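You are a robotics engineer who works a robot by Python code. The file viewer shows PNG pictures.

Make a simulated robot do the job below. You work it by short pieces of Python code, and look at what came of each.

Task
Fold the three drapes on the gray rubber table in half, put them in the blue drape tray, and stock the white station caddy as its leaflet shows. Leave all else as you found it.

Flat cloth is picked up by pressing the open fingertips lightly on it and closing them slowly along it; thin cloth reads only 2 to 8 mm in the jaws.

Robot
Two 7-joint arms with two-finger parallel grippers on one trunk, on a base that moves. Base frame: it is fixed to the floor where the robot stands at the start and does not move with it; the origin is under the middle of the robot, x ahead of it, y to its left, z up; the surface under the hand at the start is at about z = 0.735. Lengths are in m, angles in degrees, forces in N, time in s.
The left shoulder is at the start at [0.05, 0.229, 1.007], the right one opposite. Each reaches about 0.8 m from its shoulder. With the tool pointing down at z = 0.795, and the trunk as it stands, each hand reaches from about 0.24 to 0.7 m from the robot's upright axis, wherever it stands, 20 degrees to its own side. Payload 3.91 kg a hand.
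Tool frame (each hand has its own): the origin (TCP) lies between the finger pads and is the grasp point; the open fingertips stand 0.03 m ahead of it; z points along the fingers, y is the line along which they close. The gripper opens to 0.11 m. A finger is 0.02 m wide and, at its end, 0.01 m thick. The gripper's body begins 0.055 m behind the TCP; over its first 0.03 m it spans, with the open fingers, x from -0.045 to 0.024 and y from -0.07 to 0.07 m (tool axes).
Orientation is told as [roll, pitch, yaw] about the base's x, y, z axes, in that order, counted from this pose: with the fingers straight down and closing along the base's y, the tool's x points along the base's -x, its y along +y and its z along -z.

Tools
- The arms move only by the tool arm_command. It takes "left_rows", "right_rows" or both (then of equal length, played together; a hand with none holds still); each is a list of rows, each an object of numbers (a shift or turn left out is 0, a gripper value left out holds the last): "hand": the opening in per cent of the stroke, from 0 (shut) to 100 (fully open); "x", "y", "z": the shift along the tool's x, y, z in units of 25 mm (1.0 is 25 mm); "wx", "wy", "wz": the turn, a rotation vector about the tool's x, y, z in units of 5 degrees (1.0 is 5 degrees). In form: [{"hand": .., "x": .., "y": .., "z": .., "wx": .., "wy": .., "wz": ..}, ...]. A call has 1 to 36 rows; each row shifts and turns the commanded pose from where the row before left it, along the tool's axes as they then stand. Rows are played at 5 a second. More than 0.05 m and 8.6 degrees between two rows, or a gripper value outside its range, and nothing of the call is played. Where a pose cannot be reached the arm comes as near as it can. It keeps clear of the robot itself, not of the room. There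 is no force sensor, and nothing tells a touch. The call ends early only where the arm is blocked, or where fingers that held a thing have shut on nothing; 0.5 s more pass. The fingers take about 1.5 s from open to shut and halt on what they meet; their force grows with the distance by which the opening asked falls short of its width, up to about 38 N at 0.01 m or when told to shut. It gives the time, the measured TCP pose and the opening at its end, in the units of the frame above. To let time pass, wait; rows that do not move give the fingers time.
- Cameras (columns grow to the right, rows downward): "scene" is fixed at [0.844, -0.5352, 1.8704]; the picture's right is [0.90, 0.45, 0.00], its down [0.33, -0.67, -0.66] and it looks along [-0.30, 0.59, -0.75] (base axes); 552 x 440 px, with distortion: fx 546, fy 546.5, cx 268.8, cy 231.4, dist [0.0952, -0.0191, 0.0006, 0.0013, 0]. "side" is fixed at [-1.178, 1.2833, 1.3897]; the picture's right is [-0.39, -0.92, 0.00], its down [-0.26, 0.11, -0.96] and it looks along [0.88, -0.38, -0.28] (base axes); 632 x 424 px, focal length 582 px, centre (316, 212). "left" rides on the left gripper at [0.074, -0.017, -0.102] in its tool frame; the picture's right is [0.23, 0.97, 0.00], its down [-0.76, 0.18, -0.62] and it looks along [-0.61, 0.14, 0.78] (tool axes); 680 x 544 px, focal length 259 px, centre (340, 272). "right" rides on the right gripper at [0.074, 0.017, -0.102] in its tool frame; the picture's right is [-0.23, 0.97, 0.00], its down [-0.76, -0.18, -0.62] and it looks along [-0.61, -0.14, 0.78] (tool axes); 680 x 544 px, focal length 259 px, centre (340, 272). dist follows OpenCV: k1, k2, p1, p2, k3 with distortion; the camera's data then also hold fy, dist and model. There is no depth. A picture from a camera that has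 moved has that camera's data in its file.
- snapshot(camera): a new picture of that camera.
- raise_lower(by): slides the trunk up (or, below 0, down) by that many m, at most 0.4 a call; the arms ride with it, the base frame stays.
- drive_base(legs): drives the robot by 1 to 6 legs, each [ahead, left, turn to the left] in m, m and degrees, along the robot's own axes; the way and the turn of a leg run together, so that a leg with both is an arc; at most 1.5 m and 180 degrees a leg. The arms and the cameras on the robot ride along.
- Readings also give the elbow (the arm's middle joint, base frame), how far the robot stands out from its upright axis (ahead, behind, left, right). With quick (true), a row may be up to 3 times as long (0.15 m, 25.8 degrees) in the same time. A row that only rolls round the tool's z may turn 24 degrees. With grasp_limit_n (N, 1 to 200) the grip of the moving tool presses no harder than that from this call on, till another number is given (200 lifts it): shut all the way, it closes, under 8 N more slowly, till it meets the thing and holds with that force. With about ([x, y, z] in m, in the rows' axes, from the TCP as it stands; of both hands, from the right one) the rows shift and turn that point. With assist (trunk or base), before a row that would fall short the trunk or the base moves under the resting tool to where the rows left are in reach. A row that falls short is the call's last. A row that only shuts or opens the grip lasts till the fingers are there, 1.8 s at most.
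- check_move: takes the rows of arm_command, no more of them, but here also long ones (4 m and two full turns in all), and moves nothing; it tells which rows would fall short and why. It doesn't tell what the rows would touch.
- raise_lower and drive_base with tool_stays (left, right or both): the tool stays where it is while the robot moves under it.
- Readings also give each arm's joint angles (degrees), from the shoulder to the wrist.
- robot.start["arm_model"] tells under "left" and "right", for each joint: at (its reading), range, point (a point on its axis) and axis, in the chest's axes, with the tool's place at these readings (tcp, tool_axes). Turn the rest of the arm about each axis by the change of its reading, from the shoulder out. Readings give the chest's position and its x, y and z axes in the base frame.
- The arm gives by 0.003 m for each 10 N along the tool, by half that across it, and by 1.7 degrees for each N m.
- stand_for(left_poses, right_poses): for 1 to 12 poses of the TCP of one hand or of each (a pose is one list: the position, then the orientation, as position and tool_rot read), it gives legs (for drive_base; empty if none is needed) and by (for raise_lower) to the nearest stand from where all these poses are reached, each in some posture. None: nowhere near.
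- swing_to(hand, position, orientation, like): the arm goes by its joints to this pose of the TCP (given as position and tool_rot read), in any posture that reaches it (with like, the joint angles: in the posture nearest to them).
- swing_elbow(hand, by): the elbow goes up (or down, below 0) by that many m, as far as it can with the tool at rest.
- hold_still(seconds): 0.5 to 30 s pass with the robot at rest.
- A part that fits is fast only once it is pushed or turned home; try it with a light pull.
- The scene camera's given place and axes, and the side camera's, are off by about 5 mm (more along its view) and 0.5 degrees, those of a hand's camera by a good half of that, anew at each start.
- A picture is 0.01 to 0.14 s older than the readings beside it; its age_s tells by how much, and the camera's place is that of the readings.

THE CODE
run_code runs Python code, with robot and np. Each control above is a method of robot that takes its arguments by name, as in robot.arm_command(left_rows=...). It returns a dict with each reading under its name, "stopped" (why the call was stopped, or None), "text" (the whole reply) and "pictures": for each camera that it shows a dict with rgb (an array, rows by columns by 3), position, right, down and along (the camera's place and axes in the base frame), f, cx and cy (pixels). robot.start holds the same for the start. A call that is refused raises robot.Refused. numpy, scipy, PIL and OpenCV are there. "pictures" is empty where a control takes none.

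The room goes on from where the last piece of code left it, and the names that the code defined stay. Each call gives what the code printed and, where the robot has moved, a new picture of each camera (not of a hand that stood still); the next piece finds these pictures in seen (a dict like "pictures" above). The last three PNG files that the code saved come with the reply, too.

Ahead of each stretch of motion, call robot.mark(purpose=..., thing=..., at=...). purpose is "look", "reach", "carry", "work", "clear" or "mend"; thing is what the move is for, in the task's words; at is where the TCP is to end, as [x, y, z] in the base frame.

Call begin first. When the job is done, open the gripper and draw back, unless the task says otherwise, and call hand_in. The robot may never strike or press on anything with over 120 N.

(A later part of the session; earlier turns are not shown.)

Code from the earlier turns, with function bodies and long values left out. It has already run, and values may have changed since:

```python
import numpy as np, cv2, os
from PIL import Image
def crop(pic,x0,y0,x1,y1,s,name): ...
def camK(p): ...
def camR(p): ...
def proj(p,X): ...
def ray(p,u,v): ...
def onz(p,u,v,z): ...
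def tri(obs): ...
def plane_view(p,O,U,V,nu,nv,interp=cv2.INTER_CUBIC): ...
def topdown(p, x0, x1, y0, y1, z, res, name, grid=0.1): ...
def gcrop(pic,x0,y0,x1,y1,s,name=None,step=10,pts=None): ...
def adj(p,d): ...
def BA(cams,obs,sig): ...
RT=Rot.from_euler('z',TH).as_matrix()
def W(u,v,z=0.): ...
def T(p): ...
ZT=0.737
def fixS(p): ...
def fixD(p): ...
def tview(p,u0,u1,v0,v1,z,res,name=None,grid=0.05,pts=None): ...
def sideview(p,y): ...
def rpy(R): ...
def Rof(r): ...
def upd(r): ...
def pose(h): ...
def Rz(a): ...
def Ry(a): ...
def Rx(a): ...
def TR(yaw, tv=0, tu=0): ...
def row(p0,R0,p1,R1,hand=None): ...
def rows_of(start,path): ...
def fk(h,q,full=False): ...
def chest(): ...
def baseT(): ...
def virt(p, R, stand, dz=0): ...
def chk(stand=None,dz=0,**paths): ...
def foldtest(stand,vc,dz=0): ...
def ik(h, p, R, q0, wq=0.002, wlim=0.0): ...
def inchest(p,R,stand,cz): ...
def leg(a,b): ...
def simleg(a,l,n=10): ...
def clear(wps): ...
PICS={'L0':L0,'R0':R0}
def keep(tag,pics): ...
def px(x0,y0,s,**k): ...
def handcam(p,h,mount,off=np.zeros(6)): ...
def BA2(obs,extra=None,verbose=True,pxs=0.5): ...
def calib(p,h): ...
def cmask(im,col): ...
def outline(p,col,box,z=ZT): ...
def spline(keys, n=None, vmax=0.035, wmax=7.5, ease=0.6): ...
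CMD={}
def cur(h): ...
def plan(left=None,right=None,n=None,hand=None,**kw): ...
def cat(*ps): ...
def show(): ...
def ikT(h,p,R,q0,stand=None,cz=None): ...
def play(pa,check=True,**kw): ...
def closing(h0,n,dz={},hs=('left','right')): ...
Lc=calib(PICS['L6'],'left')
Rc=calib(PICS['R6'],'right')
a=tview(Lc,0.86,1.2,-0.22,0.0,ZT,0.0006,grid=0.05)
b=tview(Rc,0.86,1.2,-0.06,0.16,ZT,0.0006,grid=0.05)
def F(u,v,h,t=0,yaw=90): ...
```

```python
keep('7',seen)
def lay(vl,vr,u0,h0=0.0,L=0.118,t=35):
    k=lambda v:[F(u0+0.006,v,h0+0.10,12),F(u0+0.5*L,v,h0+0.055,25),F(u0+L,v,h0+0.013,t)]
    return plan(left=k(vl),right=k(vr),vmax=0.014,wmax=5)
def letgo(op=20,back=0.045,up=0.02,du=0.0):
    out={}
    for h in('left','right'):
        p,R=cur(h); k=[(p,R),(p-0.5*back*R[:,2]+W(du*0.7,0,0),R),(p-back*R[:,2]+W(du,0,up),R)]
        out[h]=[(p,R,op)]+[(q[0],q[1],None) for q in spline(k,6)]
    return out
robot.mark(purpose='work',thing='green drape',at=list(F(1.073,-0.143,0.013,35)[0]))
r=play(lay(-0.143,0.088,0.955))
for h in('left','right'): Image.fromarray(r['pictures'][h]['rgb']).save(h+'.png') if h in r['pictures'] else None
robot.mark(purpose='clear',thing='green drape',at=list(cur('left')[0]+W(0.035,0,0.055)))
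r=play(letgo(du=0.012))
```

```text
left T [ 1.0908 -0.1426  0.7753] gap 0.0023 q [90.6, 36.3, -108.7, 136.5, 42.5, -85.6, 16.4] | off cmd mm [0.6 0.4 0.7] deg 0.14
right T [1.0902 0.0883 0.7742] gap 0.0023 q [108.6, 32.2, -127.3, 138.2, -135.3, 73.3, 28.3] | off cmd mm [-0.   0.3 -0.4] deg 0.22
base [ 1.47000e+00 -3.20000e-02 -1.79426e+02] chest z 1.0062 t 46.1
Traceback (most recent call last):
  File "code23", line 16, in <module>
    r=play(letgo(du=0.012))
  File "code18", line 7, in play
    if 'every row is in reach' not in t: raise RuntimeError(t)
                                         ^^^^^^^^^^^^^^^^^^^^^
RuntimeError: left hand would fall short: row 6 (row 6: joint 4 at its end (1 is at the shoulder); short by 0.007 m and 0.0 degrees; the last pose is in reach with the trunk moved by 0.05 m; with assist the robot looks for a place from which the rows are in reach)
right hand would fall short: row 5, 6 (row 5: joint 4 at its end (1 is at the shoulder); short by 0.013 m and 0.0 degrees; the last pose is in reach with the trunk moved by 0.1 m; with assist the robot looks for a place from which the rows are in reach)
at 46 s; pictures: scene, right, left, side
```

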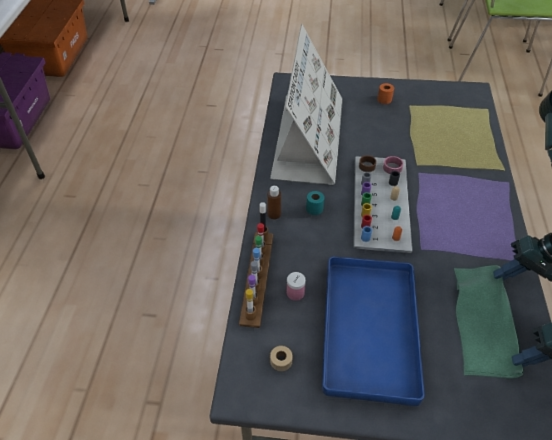

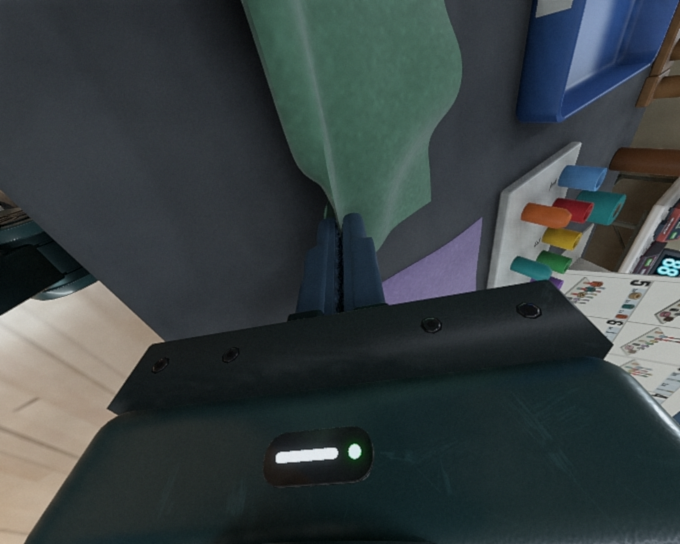

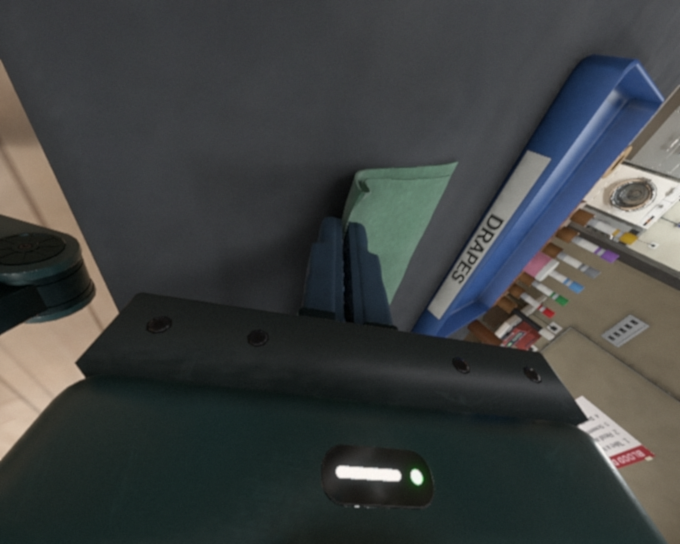

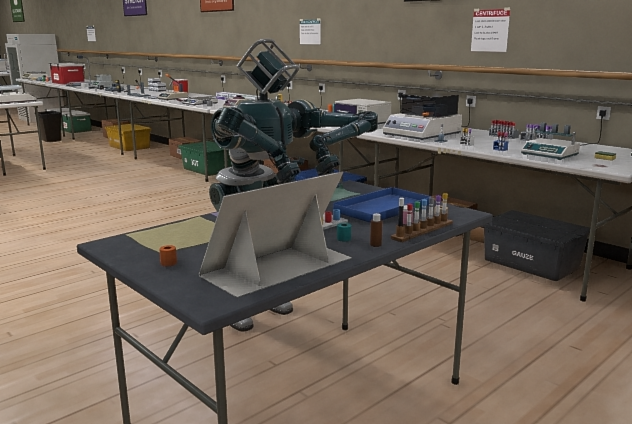

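```python
keep('8',seen)
def letgo(vl,vr,uf,h0=0.0,op=20,end=(0.03,0.075)):
    k=lambda v:[F(uf+0.018,v,h0+0.024,28),F(uf+0.034,v,h0+0.045,15),F(uf+end[0],v,h0+end[1],0)]
    a={h:[(*cur(h),op)] for h in('left','right')}
    return cat(a,plan(left=k(vl),right=k(vr),vmax=0.02,wmax=5.5))
robot.mark(purpose='clear',thing='green drape',at=list(F(1.103,-0.143,0.075)[0]))
r=play(letgo(-0.143,0.088,1.073))
tview(fixS(r['pictures']['scene']) if 'scene' in r['pictures'] else fixS(robot.snapshot(camera='scene')['pictures']['scene']),0.86,1.2,-0.22,0.16,ZT,0.0005,'a.png')
```

```text
left T [ 1.1038 -0.1432  0.8433] gap 0.0220 q [98.6, 37.4, -94.0, 119.6, 96.7, -87.7, -8.7] | off cmd mm [ 0.8 -0.2  1.3] deg 0.22
right T [1.1033 0.0882 0.8423] gap 0.0224 q [117.0, 37.0, -114.7, 121.4, -75.1, 72.9, -12.1] | off cmd mm [0.3 0.2 0.3] deg 0.20
base [ 1.47000e+00 -3.20000e-02 -1.79428e+02] chest z 1.006 t 49.3
at 49 s; pictures: scene, right, left, side, a.png
```

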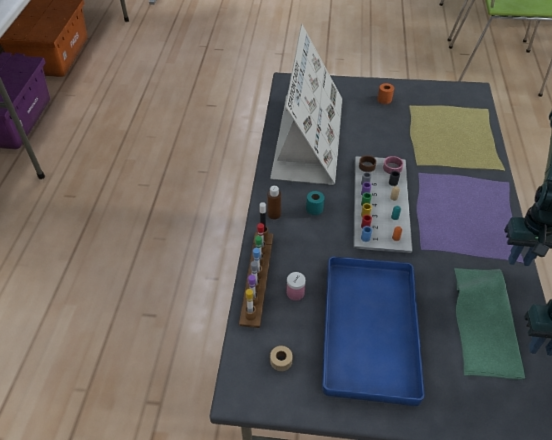

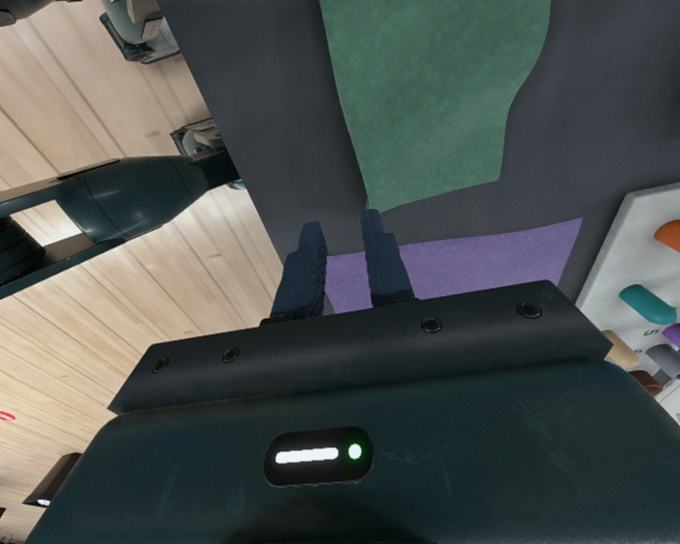

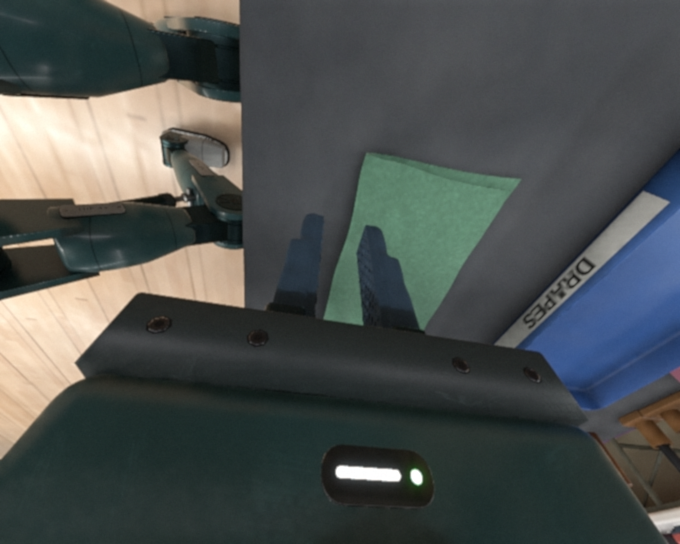

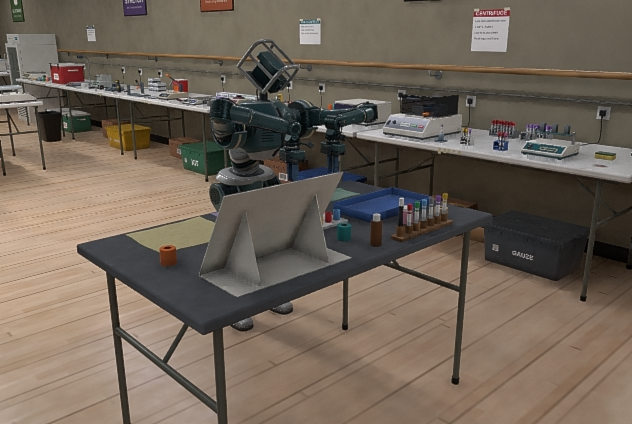

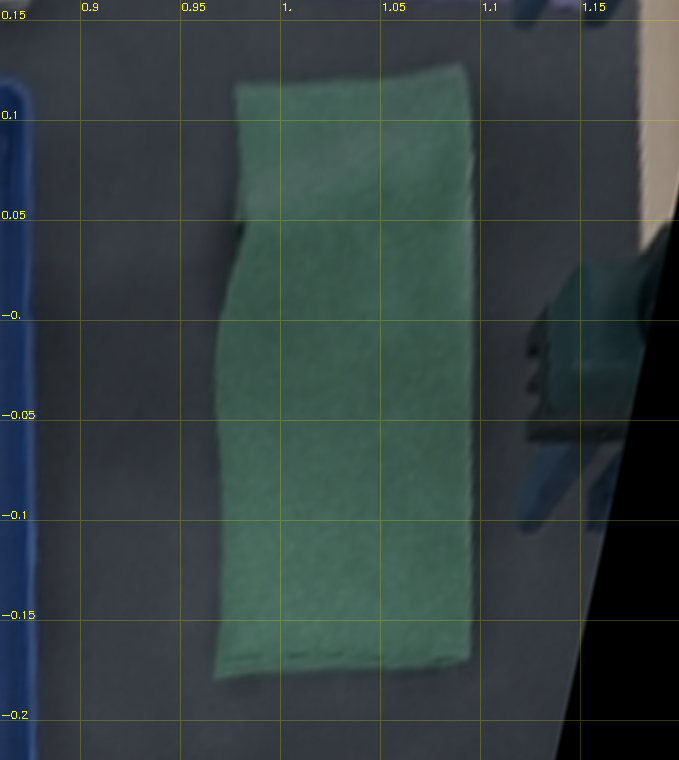

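```python
keep('9',seen)
gcrop(PICS['S9'],435,250,545,395,7,'a.png',step=0)
gcrop(PICS['D9'],310,160,400,215,10,'b.png',step=0)
gcrop(PICS['S7'],420,225,520,375,7,'c.png',step=0)
def drive(*wps,**kw):
    w=[baseT()]+list(wps); w=[list(a) for a in w]
    for i in range(1,len(w)): w[i][2]=w[i-1][2]+(w[i][2]-w[i-1][2]+180)%360-180
    c0,A0=chest()
    r=upd(robot.drive_base(legs=[leg(a,b) for a,b in zip(w,w[1:])],**kw))
    CMD.clear()
    extra=[l for l in r['text'].split('\n') if l.split(':')[0] not in robot.start and 'joints allow' not in l]
    if r['stopped'] or extra: print('NOTE',r['stopped'],extra)
    show(); return r
robot.mark(purpose='reach',thing='purple drape',at=list(F(1.027,0.197,0.0)[0]))
r=drive((1.48,0.313,180))
```

```text
left T [1.1125 0.2083 0.8431] gap 0.0220 q [98.6, 37.4, -94.1, 119.6, 96.6, -87.6, -8.7]
right T [1.1126 0.4393 0.8422] gap 0.0224 q [117.0, 37.0, -114.7, 121.4, -75.2, 72.8, -12.0]
base [   1.479    0.318 -179.562] chest z 1.0061 t 53.0
at 53 s; pictures: scene, right, left, side, a.png, b.png, c.png
```

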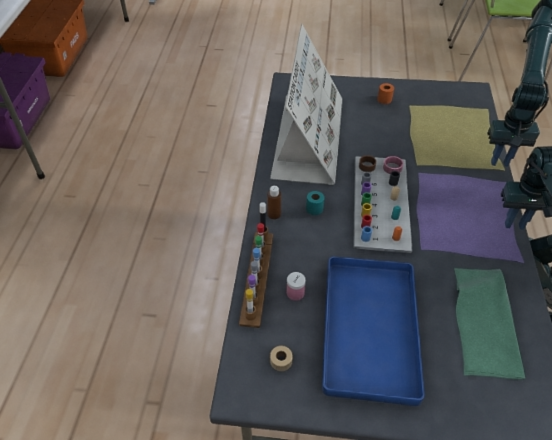

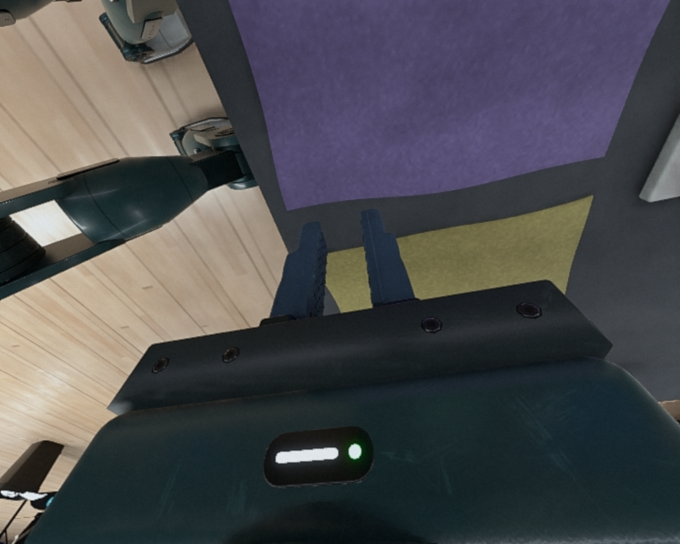

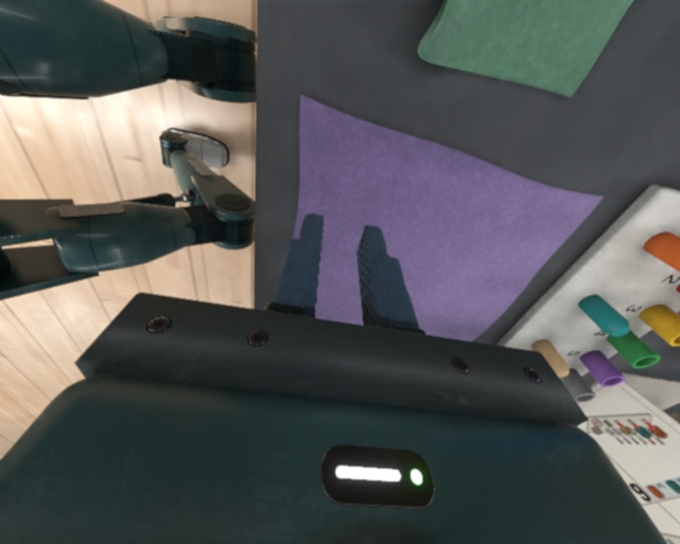

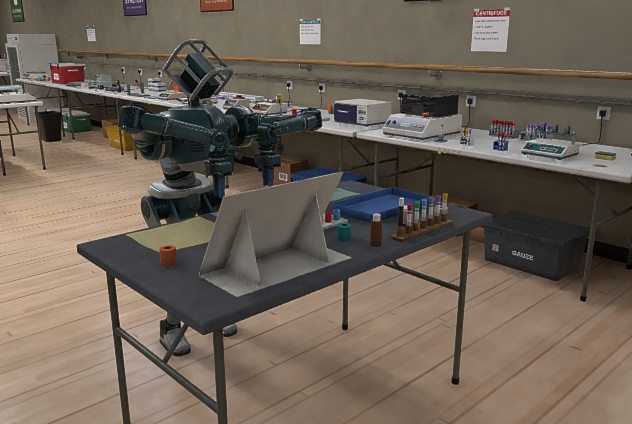

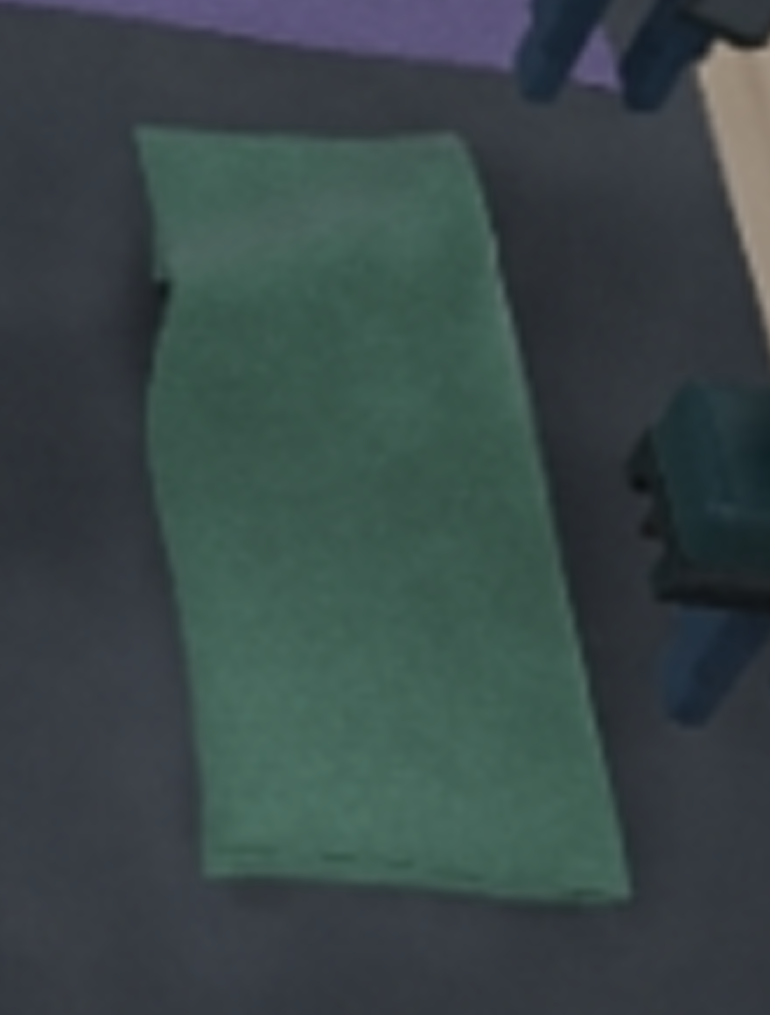

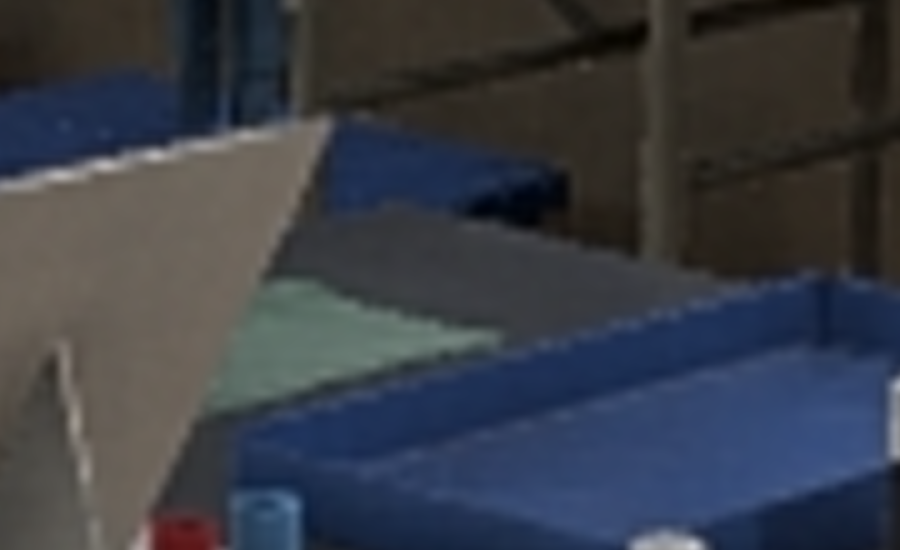

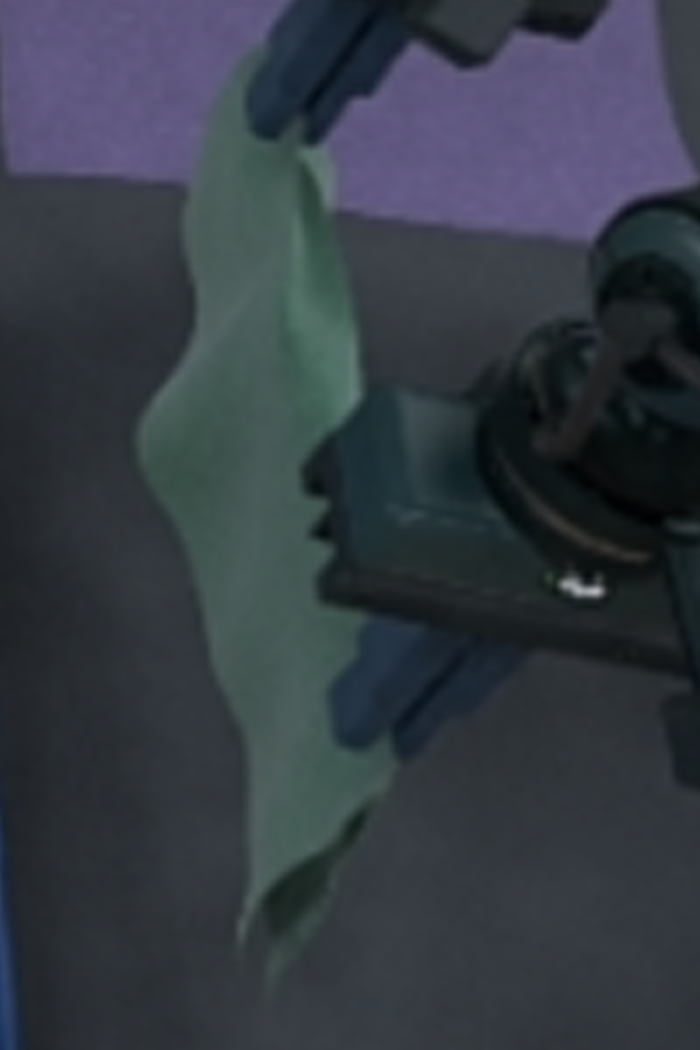

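```python
keep('10',seen)
Lc=calib(PICS['L10'],'left'); Rc=calib(PICS['R10'],'right')
print([T(onz(Lc,*uv,0.738)).round(4)[:2] for uv in[(300,95),(603,197)]],[T(onz(Rc,*uv,0.736)).round(4)[:2] for uv in[(286,210),(605,156)]])
a=tview(Lc,0.86,1.2,0.08,0.30,0.738,0.0006,grid=0.05); b=tview(Rc,0.86,1.2,0.33,0.55,0.736,0.0006,grid=0.05)
Image.fromarray(np.vstack([b,a])).save('a.png')
```

```text
[array([1.1514, 0.1553]), array([0.8977, 0.1693])] [array([1.167 , 0.4516]), array([0.9138, 0.4657])]
at 53 s; pictures: a.png
```

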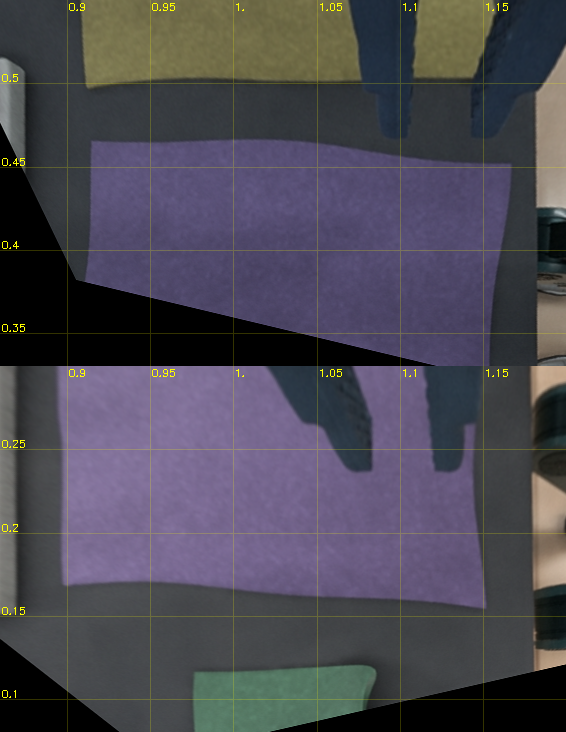

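```python
ZL,ZR=0.7650,0.7620
def pinch(l,r_,yaw=90,op=55,n=9,zl=None,zr=None):
    k=lambda q,z:[(W(q[0]+0.004,q[1],0.80),TR(yaw)),(W(q[0],q[1],0.778),TR(yaw))]
    a=plan(left=k(l,ZL),right=k(r_,ZR),hand=op,vmax=0.022)
    b={}
    for h,q,z in(('left',l,zl or ZL),('right',r_,zr or ZR)):
        b[h]=[(W(*q,zz),TR(yaw),None) for zz in(0.772,z+0.003,z,z)]+[(W(*q,z),TR(yaw),v) for v in list(np.linspace(op,0,n+1)[1:])+[0]]
    return cat(a,b)
robot.mark(purpose='reach',thing='purple drape',at=list(W(1.0265,0.195,ZL)))
r=play(pinch((1.0265,0.195),(1.035,0.431),yaw=87))
```

```text
left T [1.0265 0.1964 0.7686] gap 0.0023 q [90.1, 33.7, -98.8, 100.7, 88.2, -81.2, -26.2] | off cmd mm [-0.   1.4  3.6] deg 0.42
right T [1.0352 0.4311 0.7656] gap 0.0027 q [105.0, 29.6, -118.5, 102.8, -81.1, 66.7, -18.4] | off cmd mm [0.2 0.1 3.6] deg 0.41
base [   1.48     0.319 -179.567] chest z 1.0065 t 60.5
at 61 s; pictures: scene, right, left, side
```

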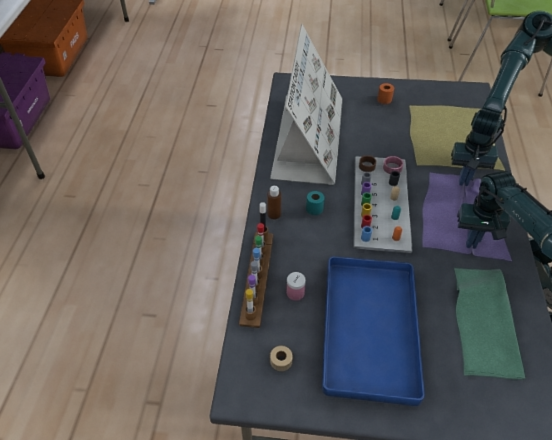

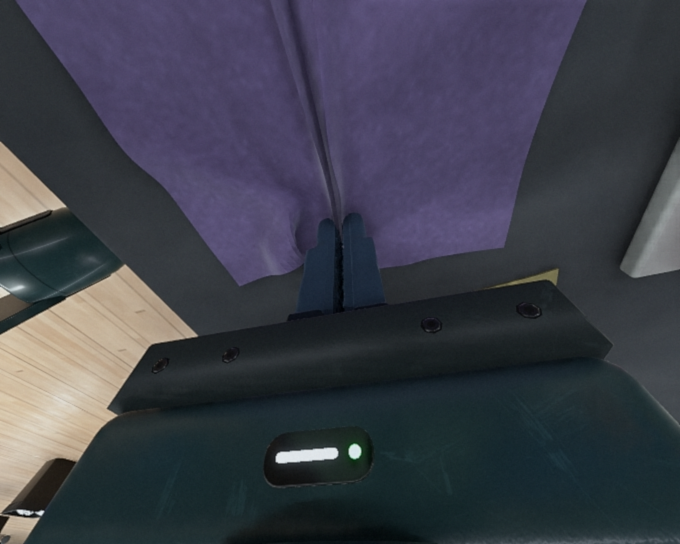

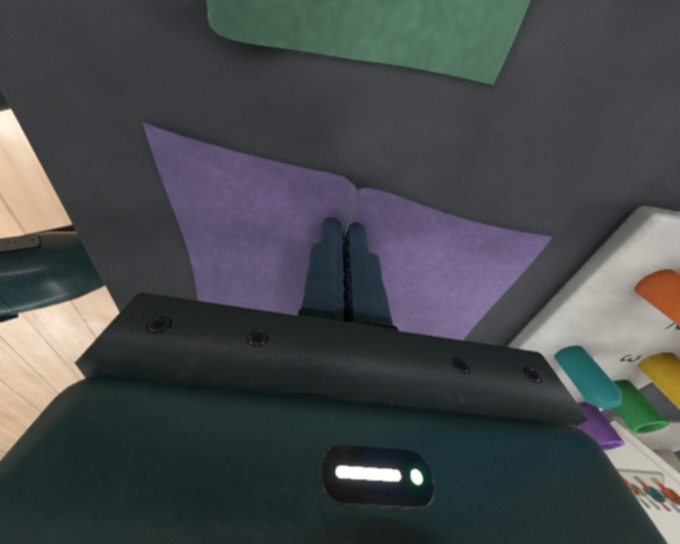

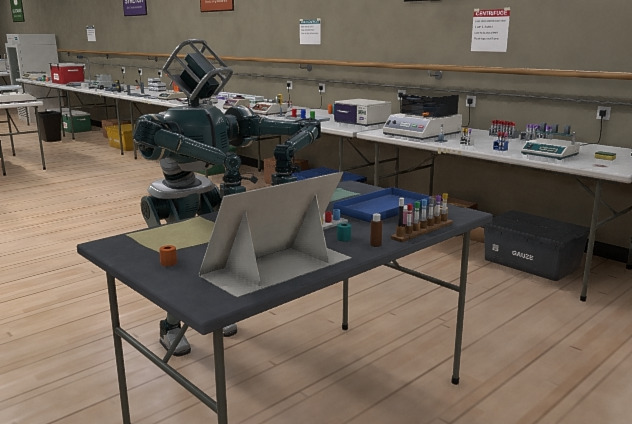

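```python
keep('11',seen)
Lc=calib(PICS['L11'],'left'); Rc=calib(PICS['R11'],'right')
print([T(onz(Lc,*uv,0.738)).round(4)[:2] for uv in[(143,122),(347,222),(552,237)]],[T(onz(Rc,*uv,0.736)).round(4)[:2] for uv in[(239,287),(339,218),(504,247)]])
a=tview(Lc,0.86,1.2,0.08,0.30,0.738,0.0006,grid=0.05); b=tview(Rc,0.86,1.2,0.3,0.52,0.736,0.0006,grid=0.05)
Image.fromarray(np.vstack([b,a])).save('a.png')
```

```text
[array([1.1217, 0.1564]), array([1.0237, 0.1893]), array([0.9022, 0.1785])] [array([1.1176, 0.454 ]), array([1.0361, 0.4233]), array([0.9449, 0.4702])]
at 61 s; pictures: a.png
```

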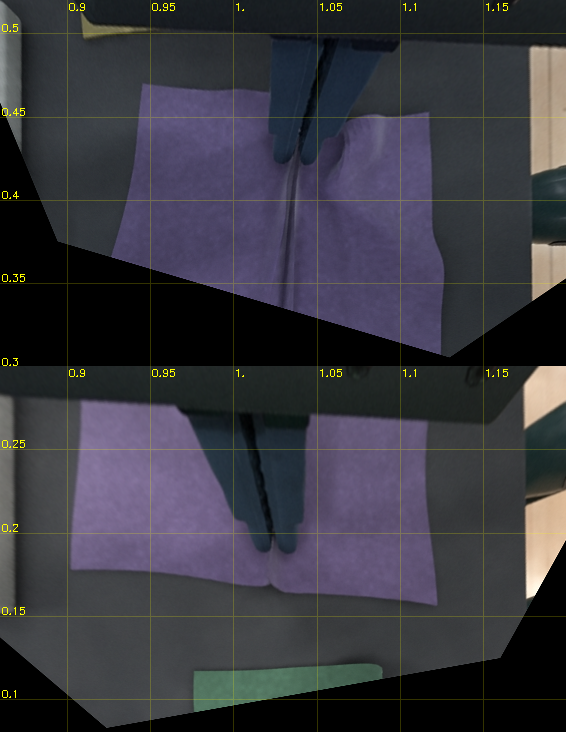

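```python
robot.mark(purpose='work',thing='purple drape',at=list(F(0.945,0.193,0.135,10)[0]))
r=play(plan(left=[F(1.022,0.194,0.06),F(0.985,0.1925,0.125,5),F(0.945,0.1925,0.135,10)],right=[F(1.026,0.432,0.06),F(0.985,0.4335,0.125,5),F(0.945,0.4335,0.135,10)],vmax=0.022))
```

```text
left T [0.9512 0.1953 0.9022] gap 0.0023 q [101.3, 29.9, -91.2, 88.2, 91.5, -89.1, -32.1] | off cmd mm [1.  2.8 0.7] deg 0.51
right T [0.9504 0.4317 0.9018] gap 0.0027 q [114.7, 27.2, -110.4, 88.1, -75.8, 77.0, -32.9] | off cmd mm [ 0.2 -1.8  0.3] deg 0.60
base [   1.479    0.319 -179.567] chest z 1.0066 t 63.3
at 64 s; pictures: scene, right, left, side
```

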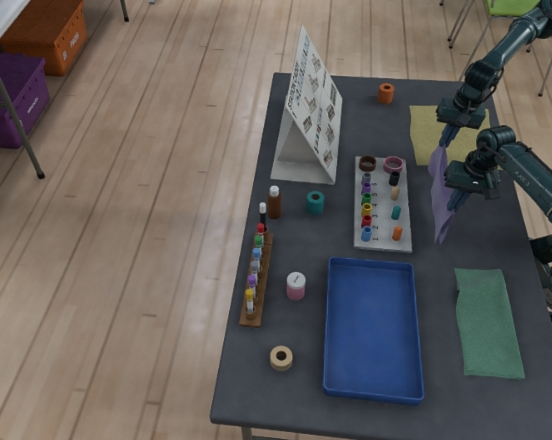

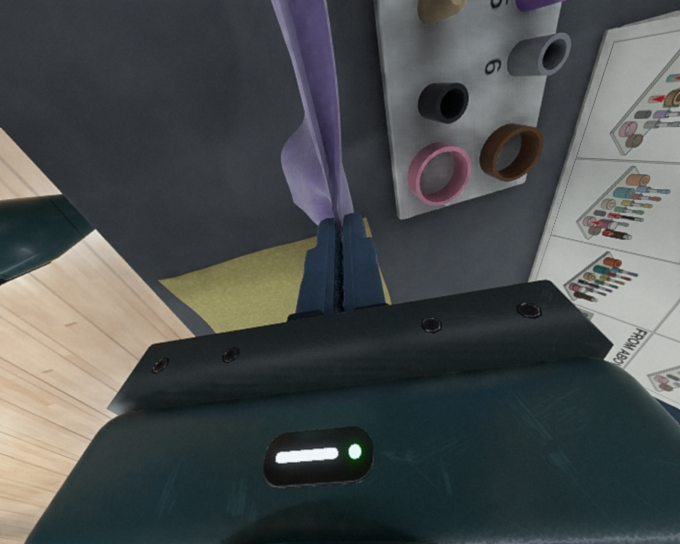

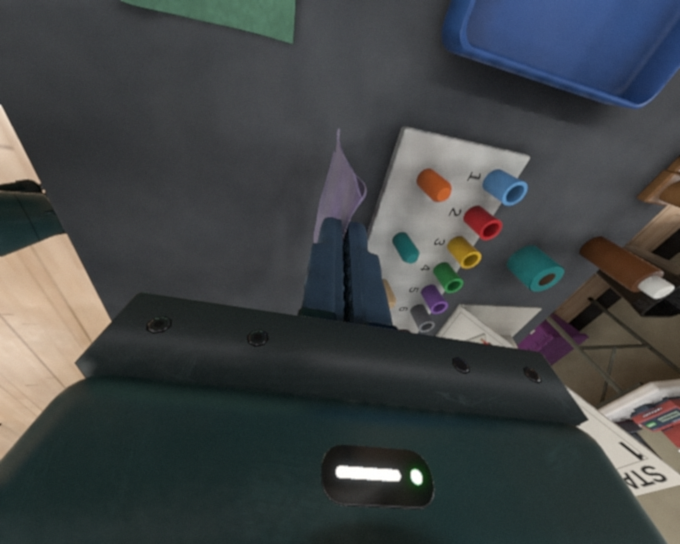

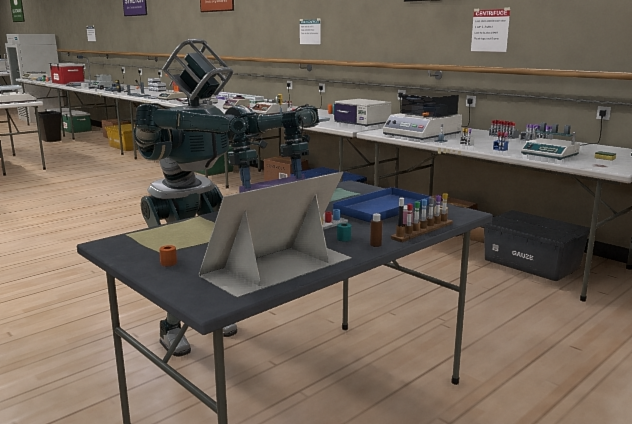

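```python
keep('12',seen)
def snap(tag,cs=('left','right')):
    out={}
    for c in cs:
        s=robot.snapshot(camera=c); upd(s); out[c]=s['pictures'][c]
    keep(tag,out); return out
def lay(vl,vr,u0,h0=0.0,L=0.135,t=35):
    k=lambda v:[F(u0+0.012,v,h0+0.108,12),F(u0+0.37*L,v,h0+0.083,20),F(u0+0.7*L,v,h0+0.047,28),F(u0+L,v,h0+0.013,t)]
    return plan(left=k(vl),right=k(vr),vmax=0.015,wmax=5)
robot.mark(purpose='work',thing='purple drape',at=list(F(1.08,0.195,0.013,35)[0]))
r=play(lay(0.195,0.431,0.945))
o=snap('13')
Image.fromarray(np.hstack([o['right']['rgb'],o['left']['rgb']])).save('b.png')
robot.mark(purpose='clear',thing='purple drape',at=list(F(1.103,0.195,0.075)[0]))
r=play(letgo(0.195,0.431,1.08))
o=snap('14',('scene',))
tview(fixS(o['scene']),0.86,1.2,0.12,0.52,ZT,0.0005,'a.png')
```

```text
left T [1.0967 0.1956 0.7751] gap 0.0023 q [90.0, 39.9, -108.2, 137.2, 41.8, -84.7, 14.0] | off cmd mm [-0.5  0.6  0.5] deg 0.24
right T [1.0971 0.4314 0.775 ] gap 0.0027 q [108.5, 30.3, -126.4, 137.1, -134.3, 73.4, 29.0] | off cmd mm [-0.1  0.4  0.4] deg 0.40
base [   1.479    0.319 -179.567] chest z 1.0056 t 68.3
left T [1.1101 0.1959 0.8426] gap 0.0220 q [98.3, 40.0, -93.9, 120.3, 96.2, -87.9, -10.5] | off cmd mm [0.1 0.9 0.6] deg 0.20
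right T [1.1102 0.4315 0.8428] gap 0.0224 q [116.1, 35.5, -113.7, 120.2, -75.0, 73.1, -11.5] | off cmd mm [0.2 0.5 0.8] deg 0.14
base [   1.479    0.319 -179.567] chest z 1.0059 t 71.5
at 71 s; pictures: scene, right, left, side, b.png, a.png
```

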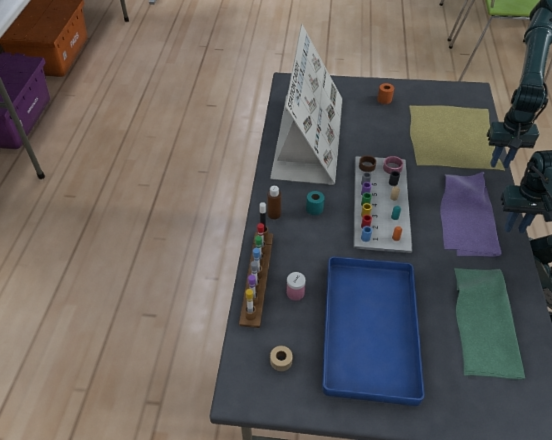

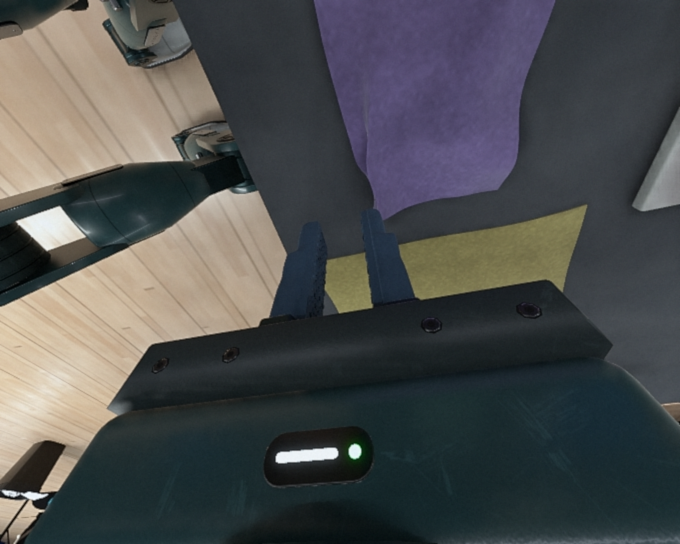

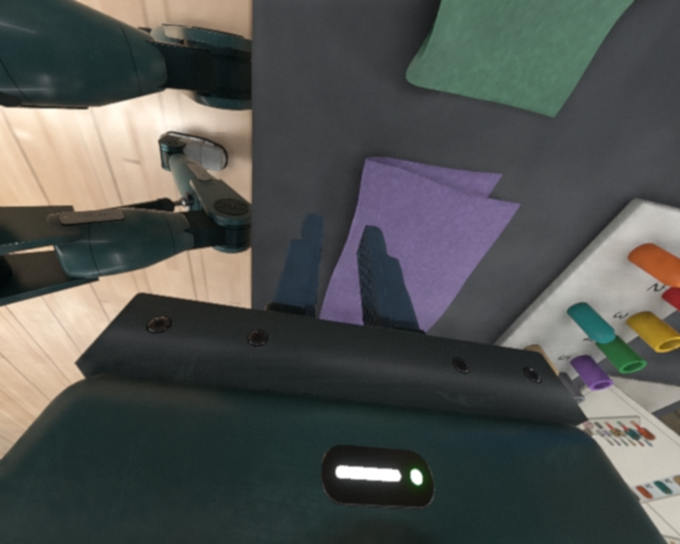

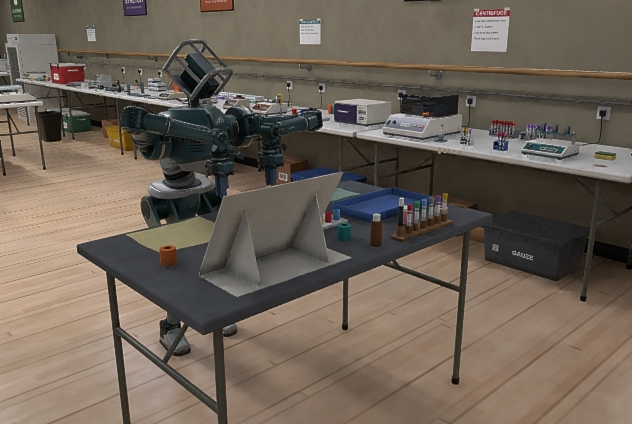

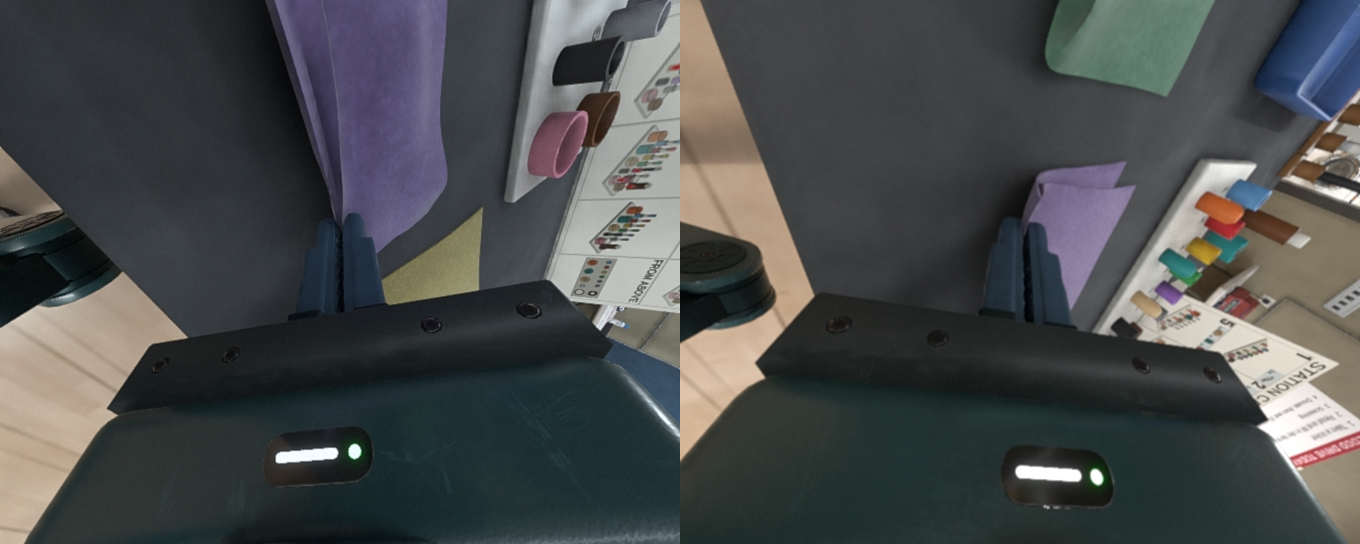

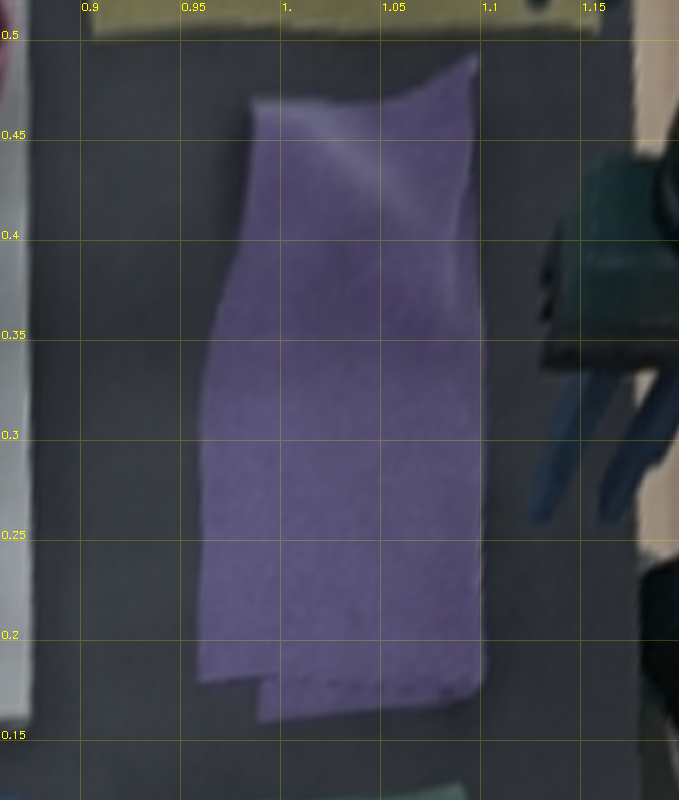

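```python
keep('15',seen)
for t in('4','5','6','11'):
    st=PICS['L'+t]['st']
    print(t,[(h,np.degrees((RT.T@Rof(st[h+'_tool_rot']))[:2,2]).round(2)) for h in('left','right')])
gcrop(PICS['R11'],180,130,520,330,4,'a.png',step=0)
gcrop(PICS['R12'],230,0,420,260,4,'b.png',step=0)
robot.mark(purpose='reach',thing='yellow drape',at=list(F(1.027,0.54,0.0)[0]))
r=drive((1.48,0.652,180))
```

```text
4 [('left', array([-0. ,  0.2])), ('right', array([0. , 0.1]))]
5 [('left', array([-0.1,  0.2])), ('right', array([-0. ,  0.1]))]
6 [('left', array([-0.2, -0. ])), ('right', array([-0.1, -0.3]))]
11 [('left', array([-0.39,  0.12])), ('right', array([-0.12, -0.39]))]
left T [1.1096 0.5384 0.8423] gap 0.0220 q [98.3, 40.0, -93.9, 120.3, 96.2, -87.9, -10.4]
right T [1.1106 0.7741 0.8426] gap 0.0224 q [116.1, 35.5, -113.7, 120.2, -75.0, 73.1, -11.5]
base [   1.479    0.66  -179.817] chest z 1.0056 t 75.1
at 75 s; pictures: scene, right, left, side, a.png, b.png
```

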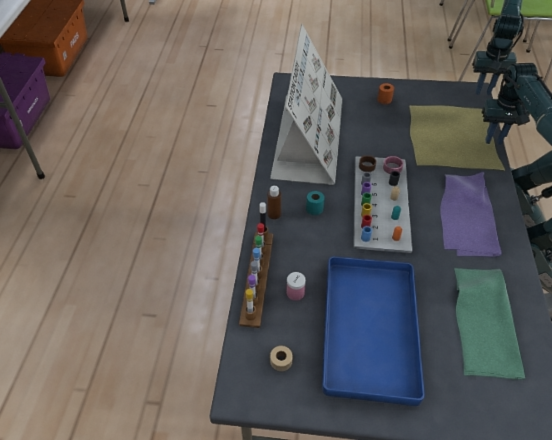

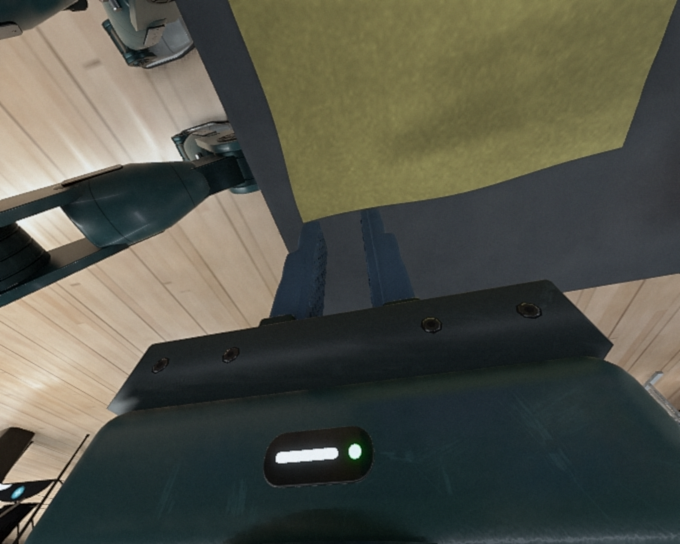

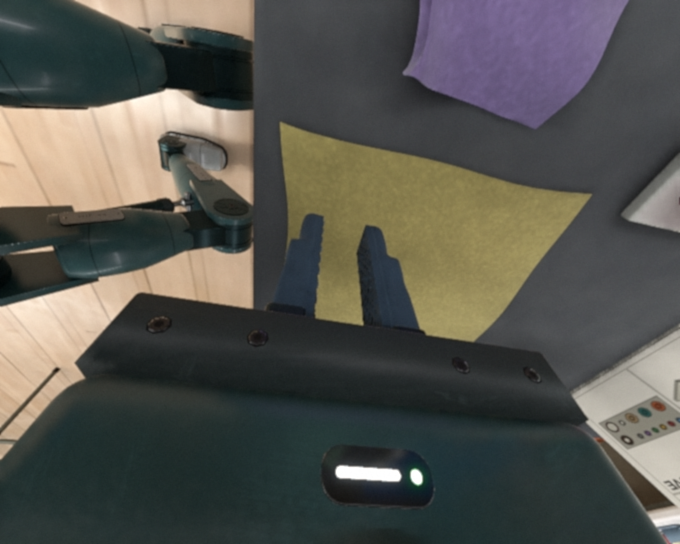

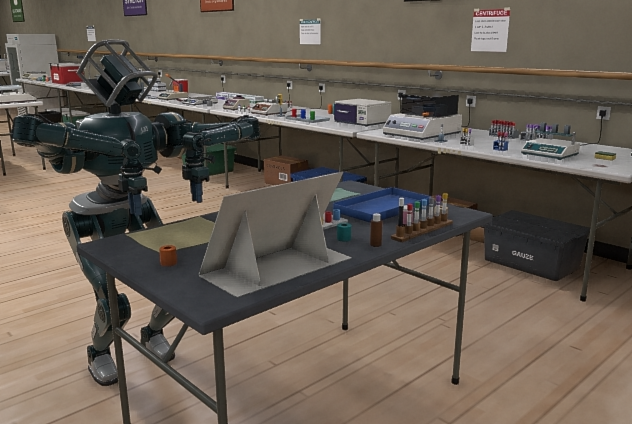

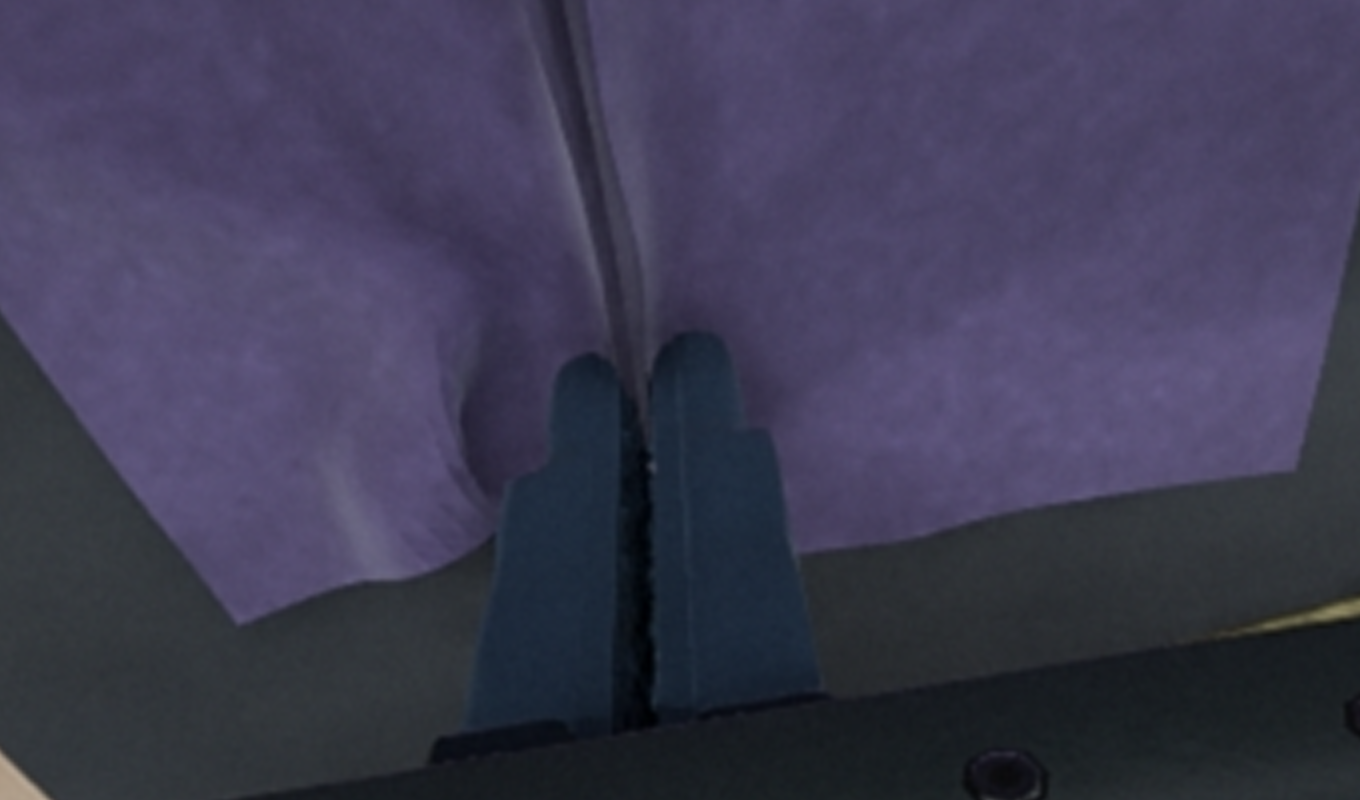

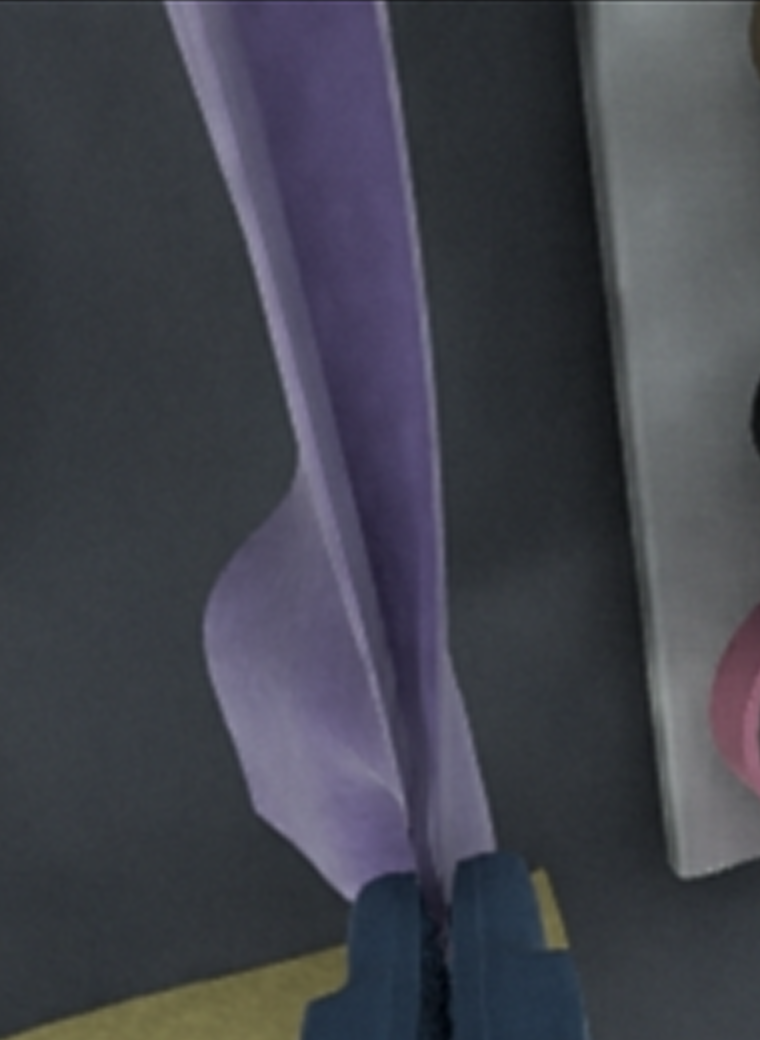

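```python
keep('16',seen)
Lc=calib(PICS['L16'],'left'); Rc=calib(PICS['R16'],'right')
print([T(onz(Lc,*uv,0.738)).round(4)[:2] for uv in[(279,121),(592,193)]],[T(onz(Rc,*uv,0.736)).round(4)[:2] for uv in[(303,222),(623,146)]])
a=tview(Lc,0.86,1.2,0.40,0.62,0.738,0.0006,grid=0.05); b=tview(Rc,0.86,1.2,0.65,0.87,0.736,0.0006,grid=0.05)
Image.fromarray(np.vstack([b,a])).save('a.png')
gcrop(PICS['L16'],380,0,640,150,4,'b.png',step=0)
```

```text
[array([1.1603, 0.5035]), array([0.9059, 0.4996])] [array([1.1545, 0.8007]), array([0.9017, 0.7968])]
at 75 s; pictures: a.png, b.png
```

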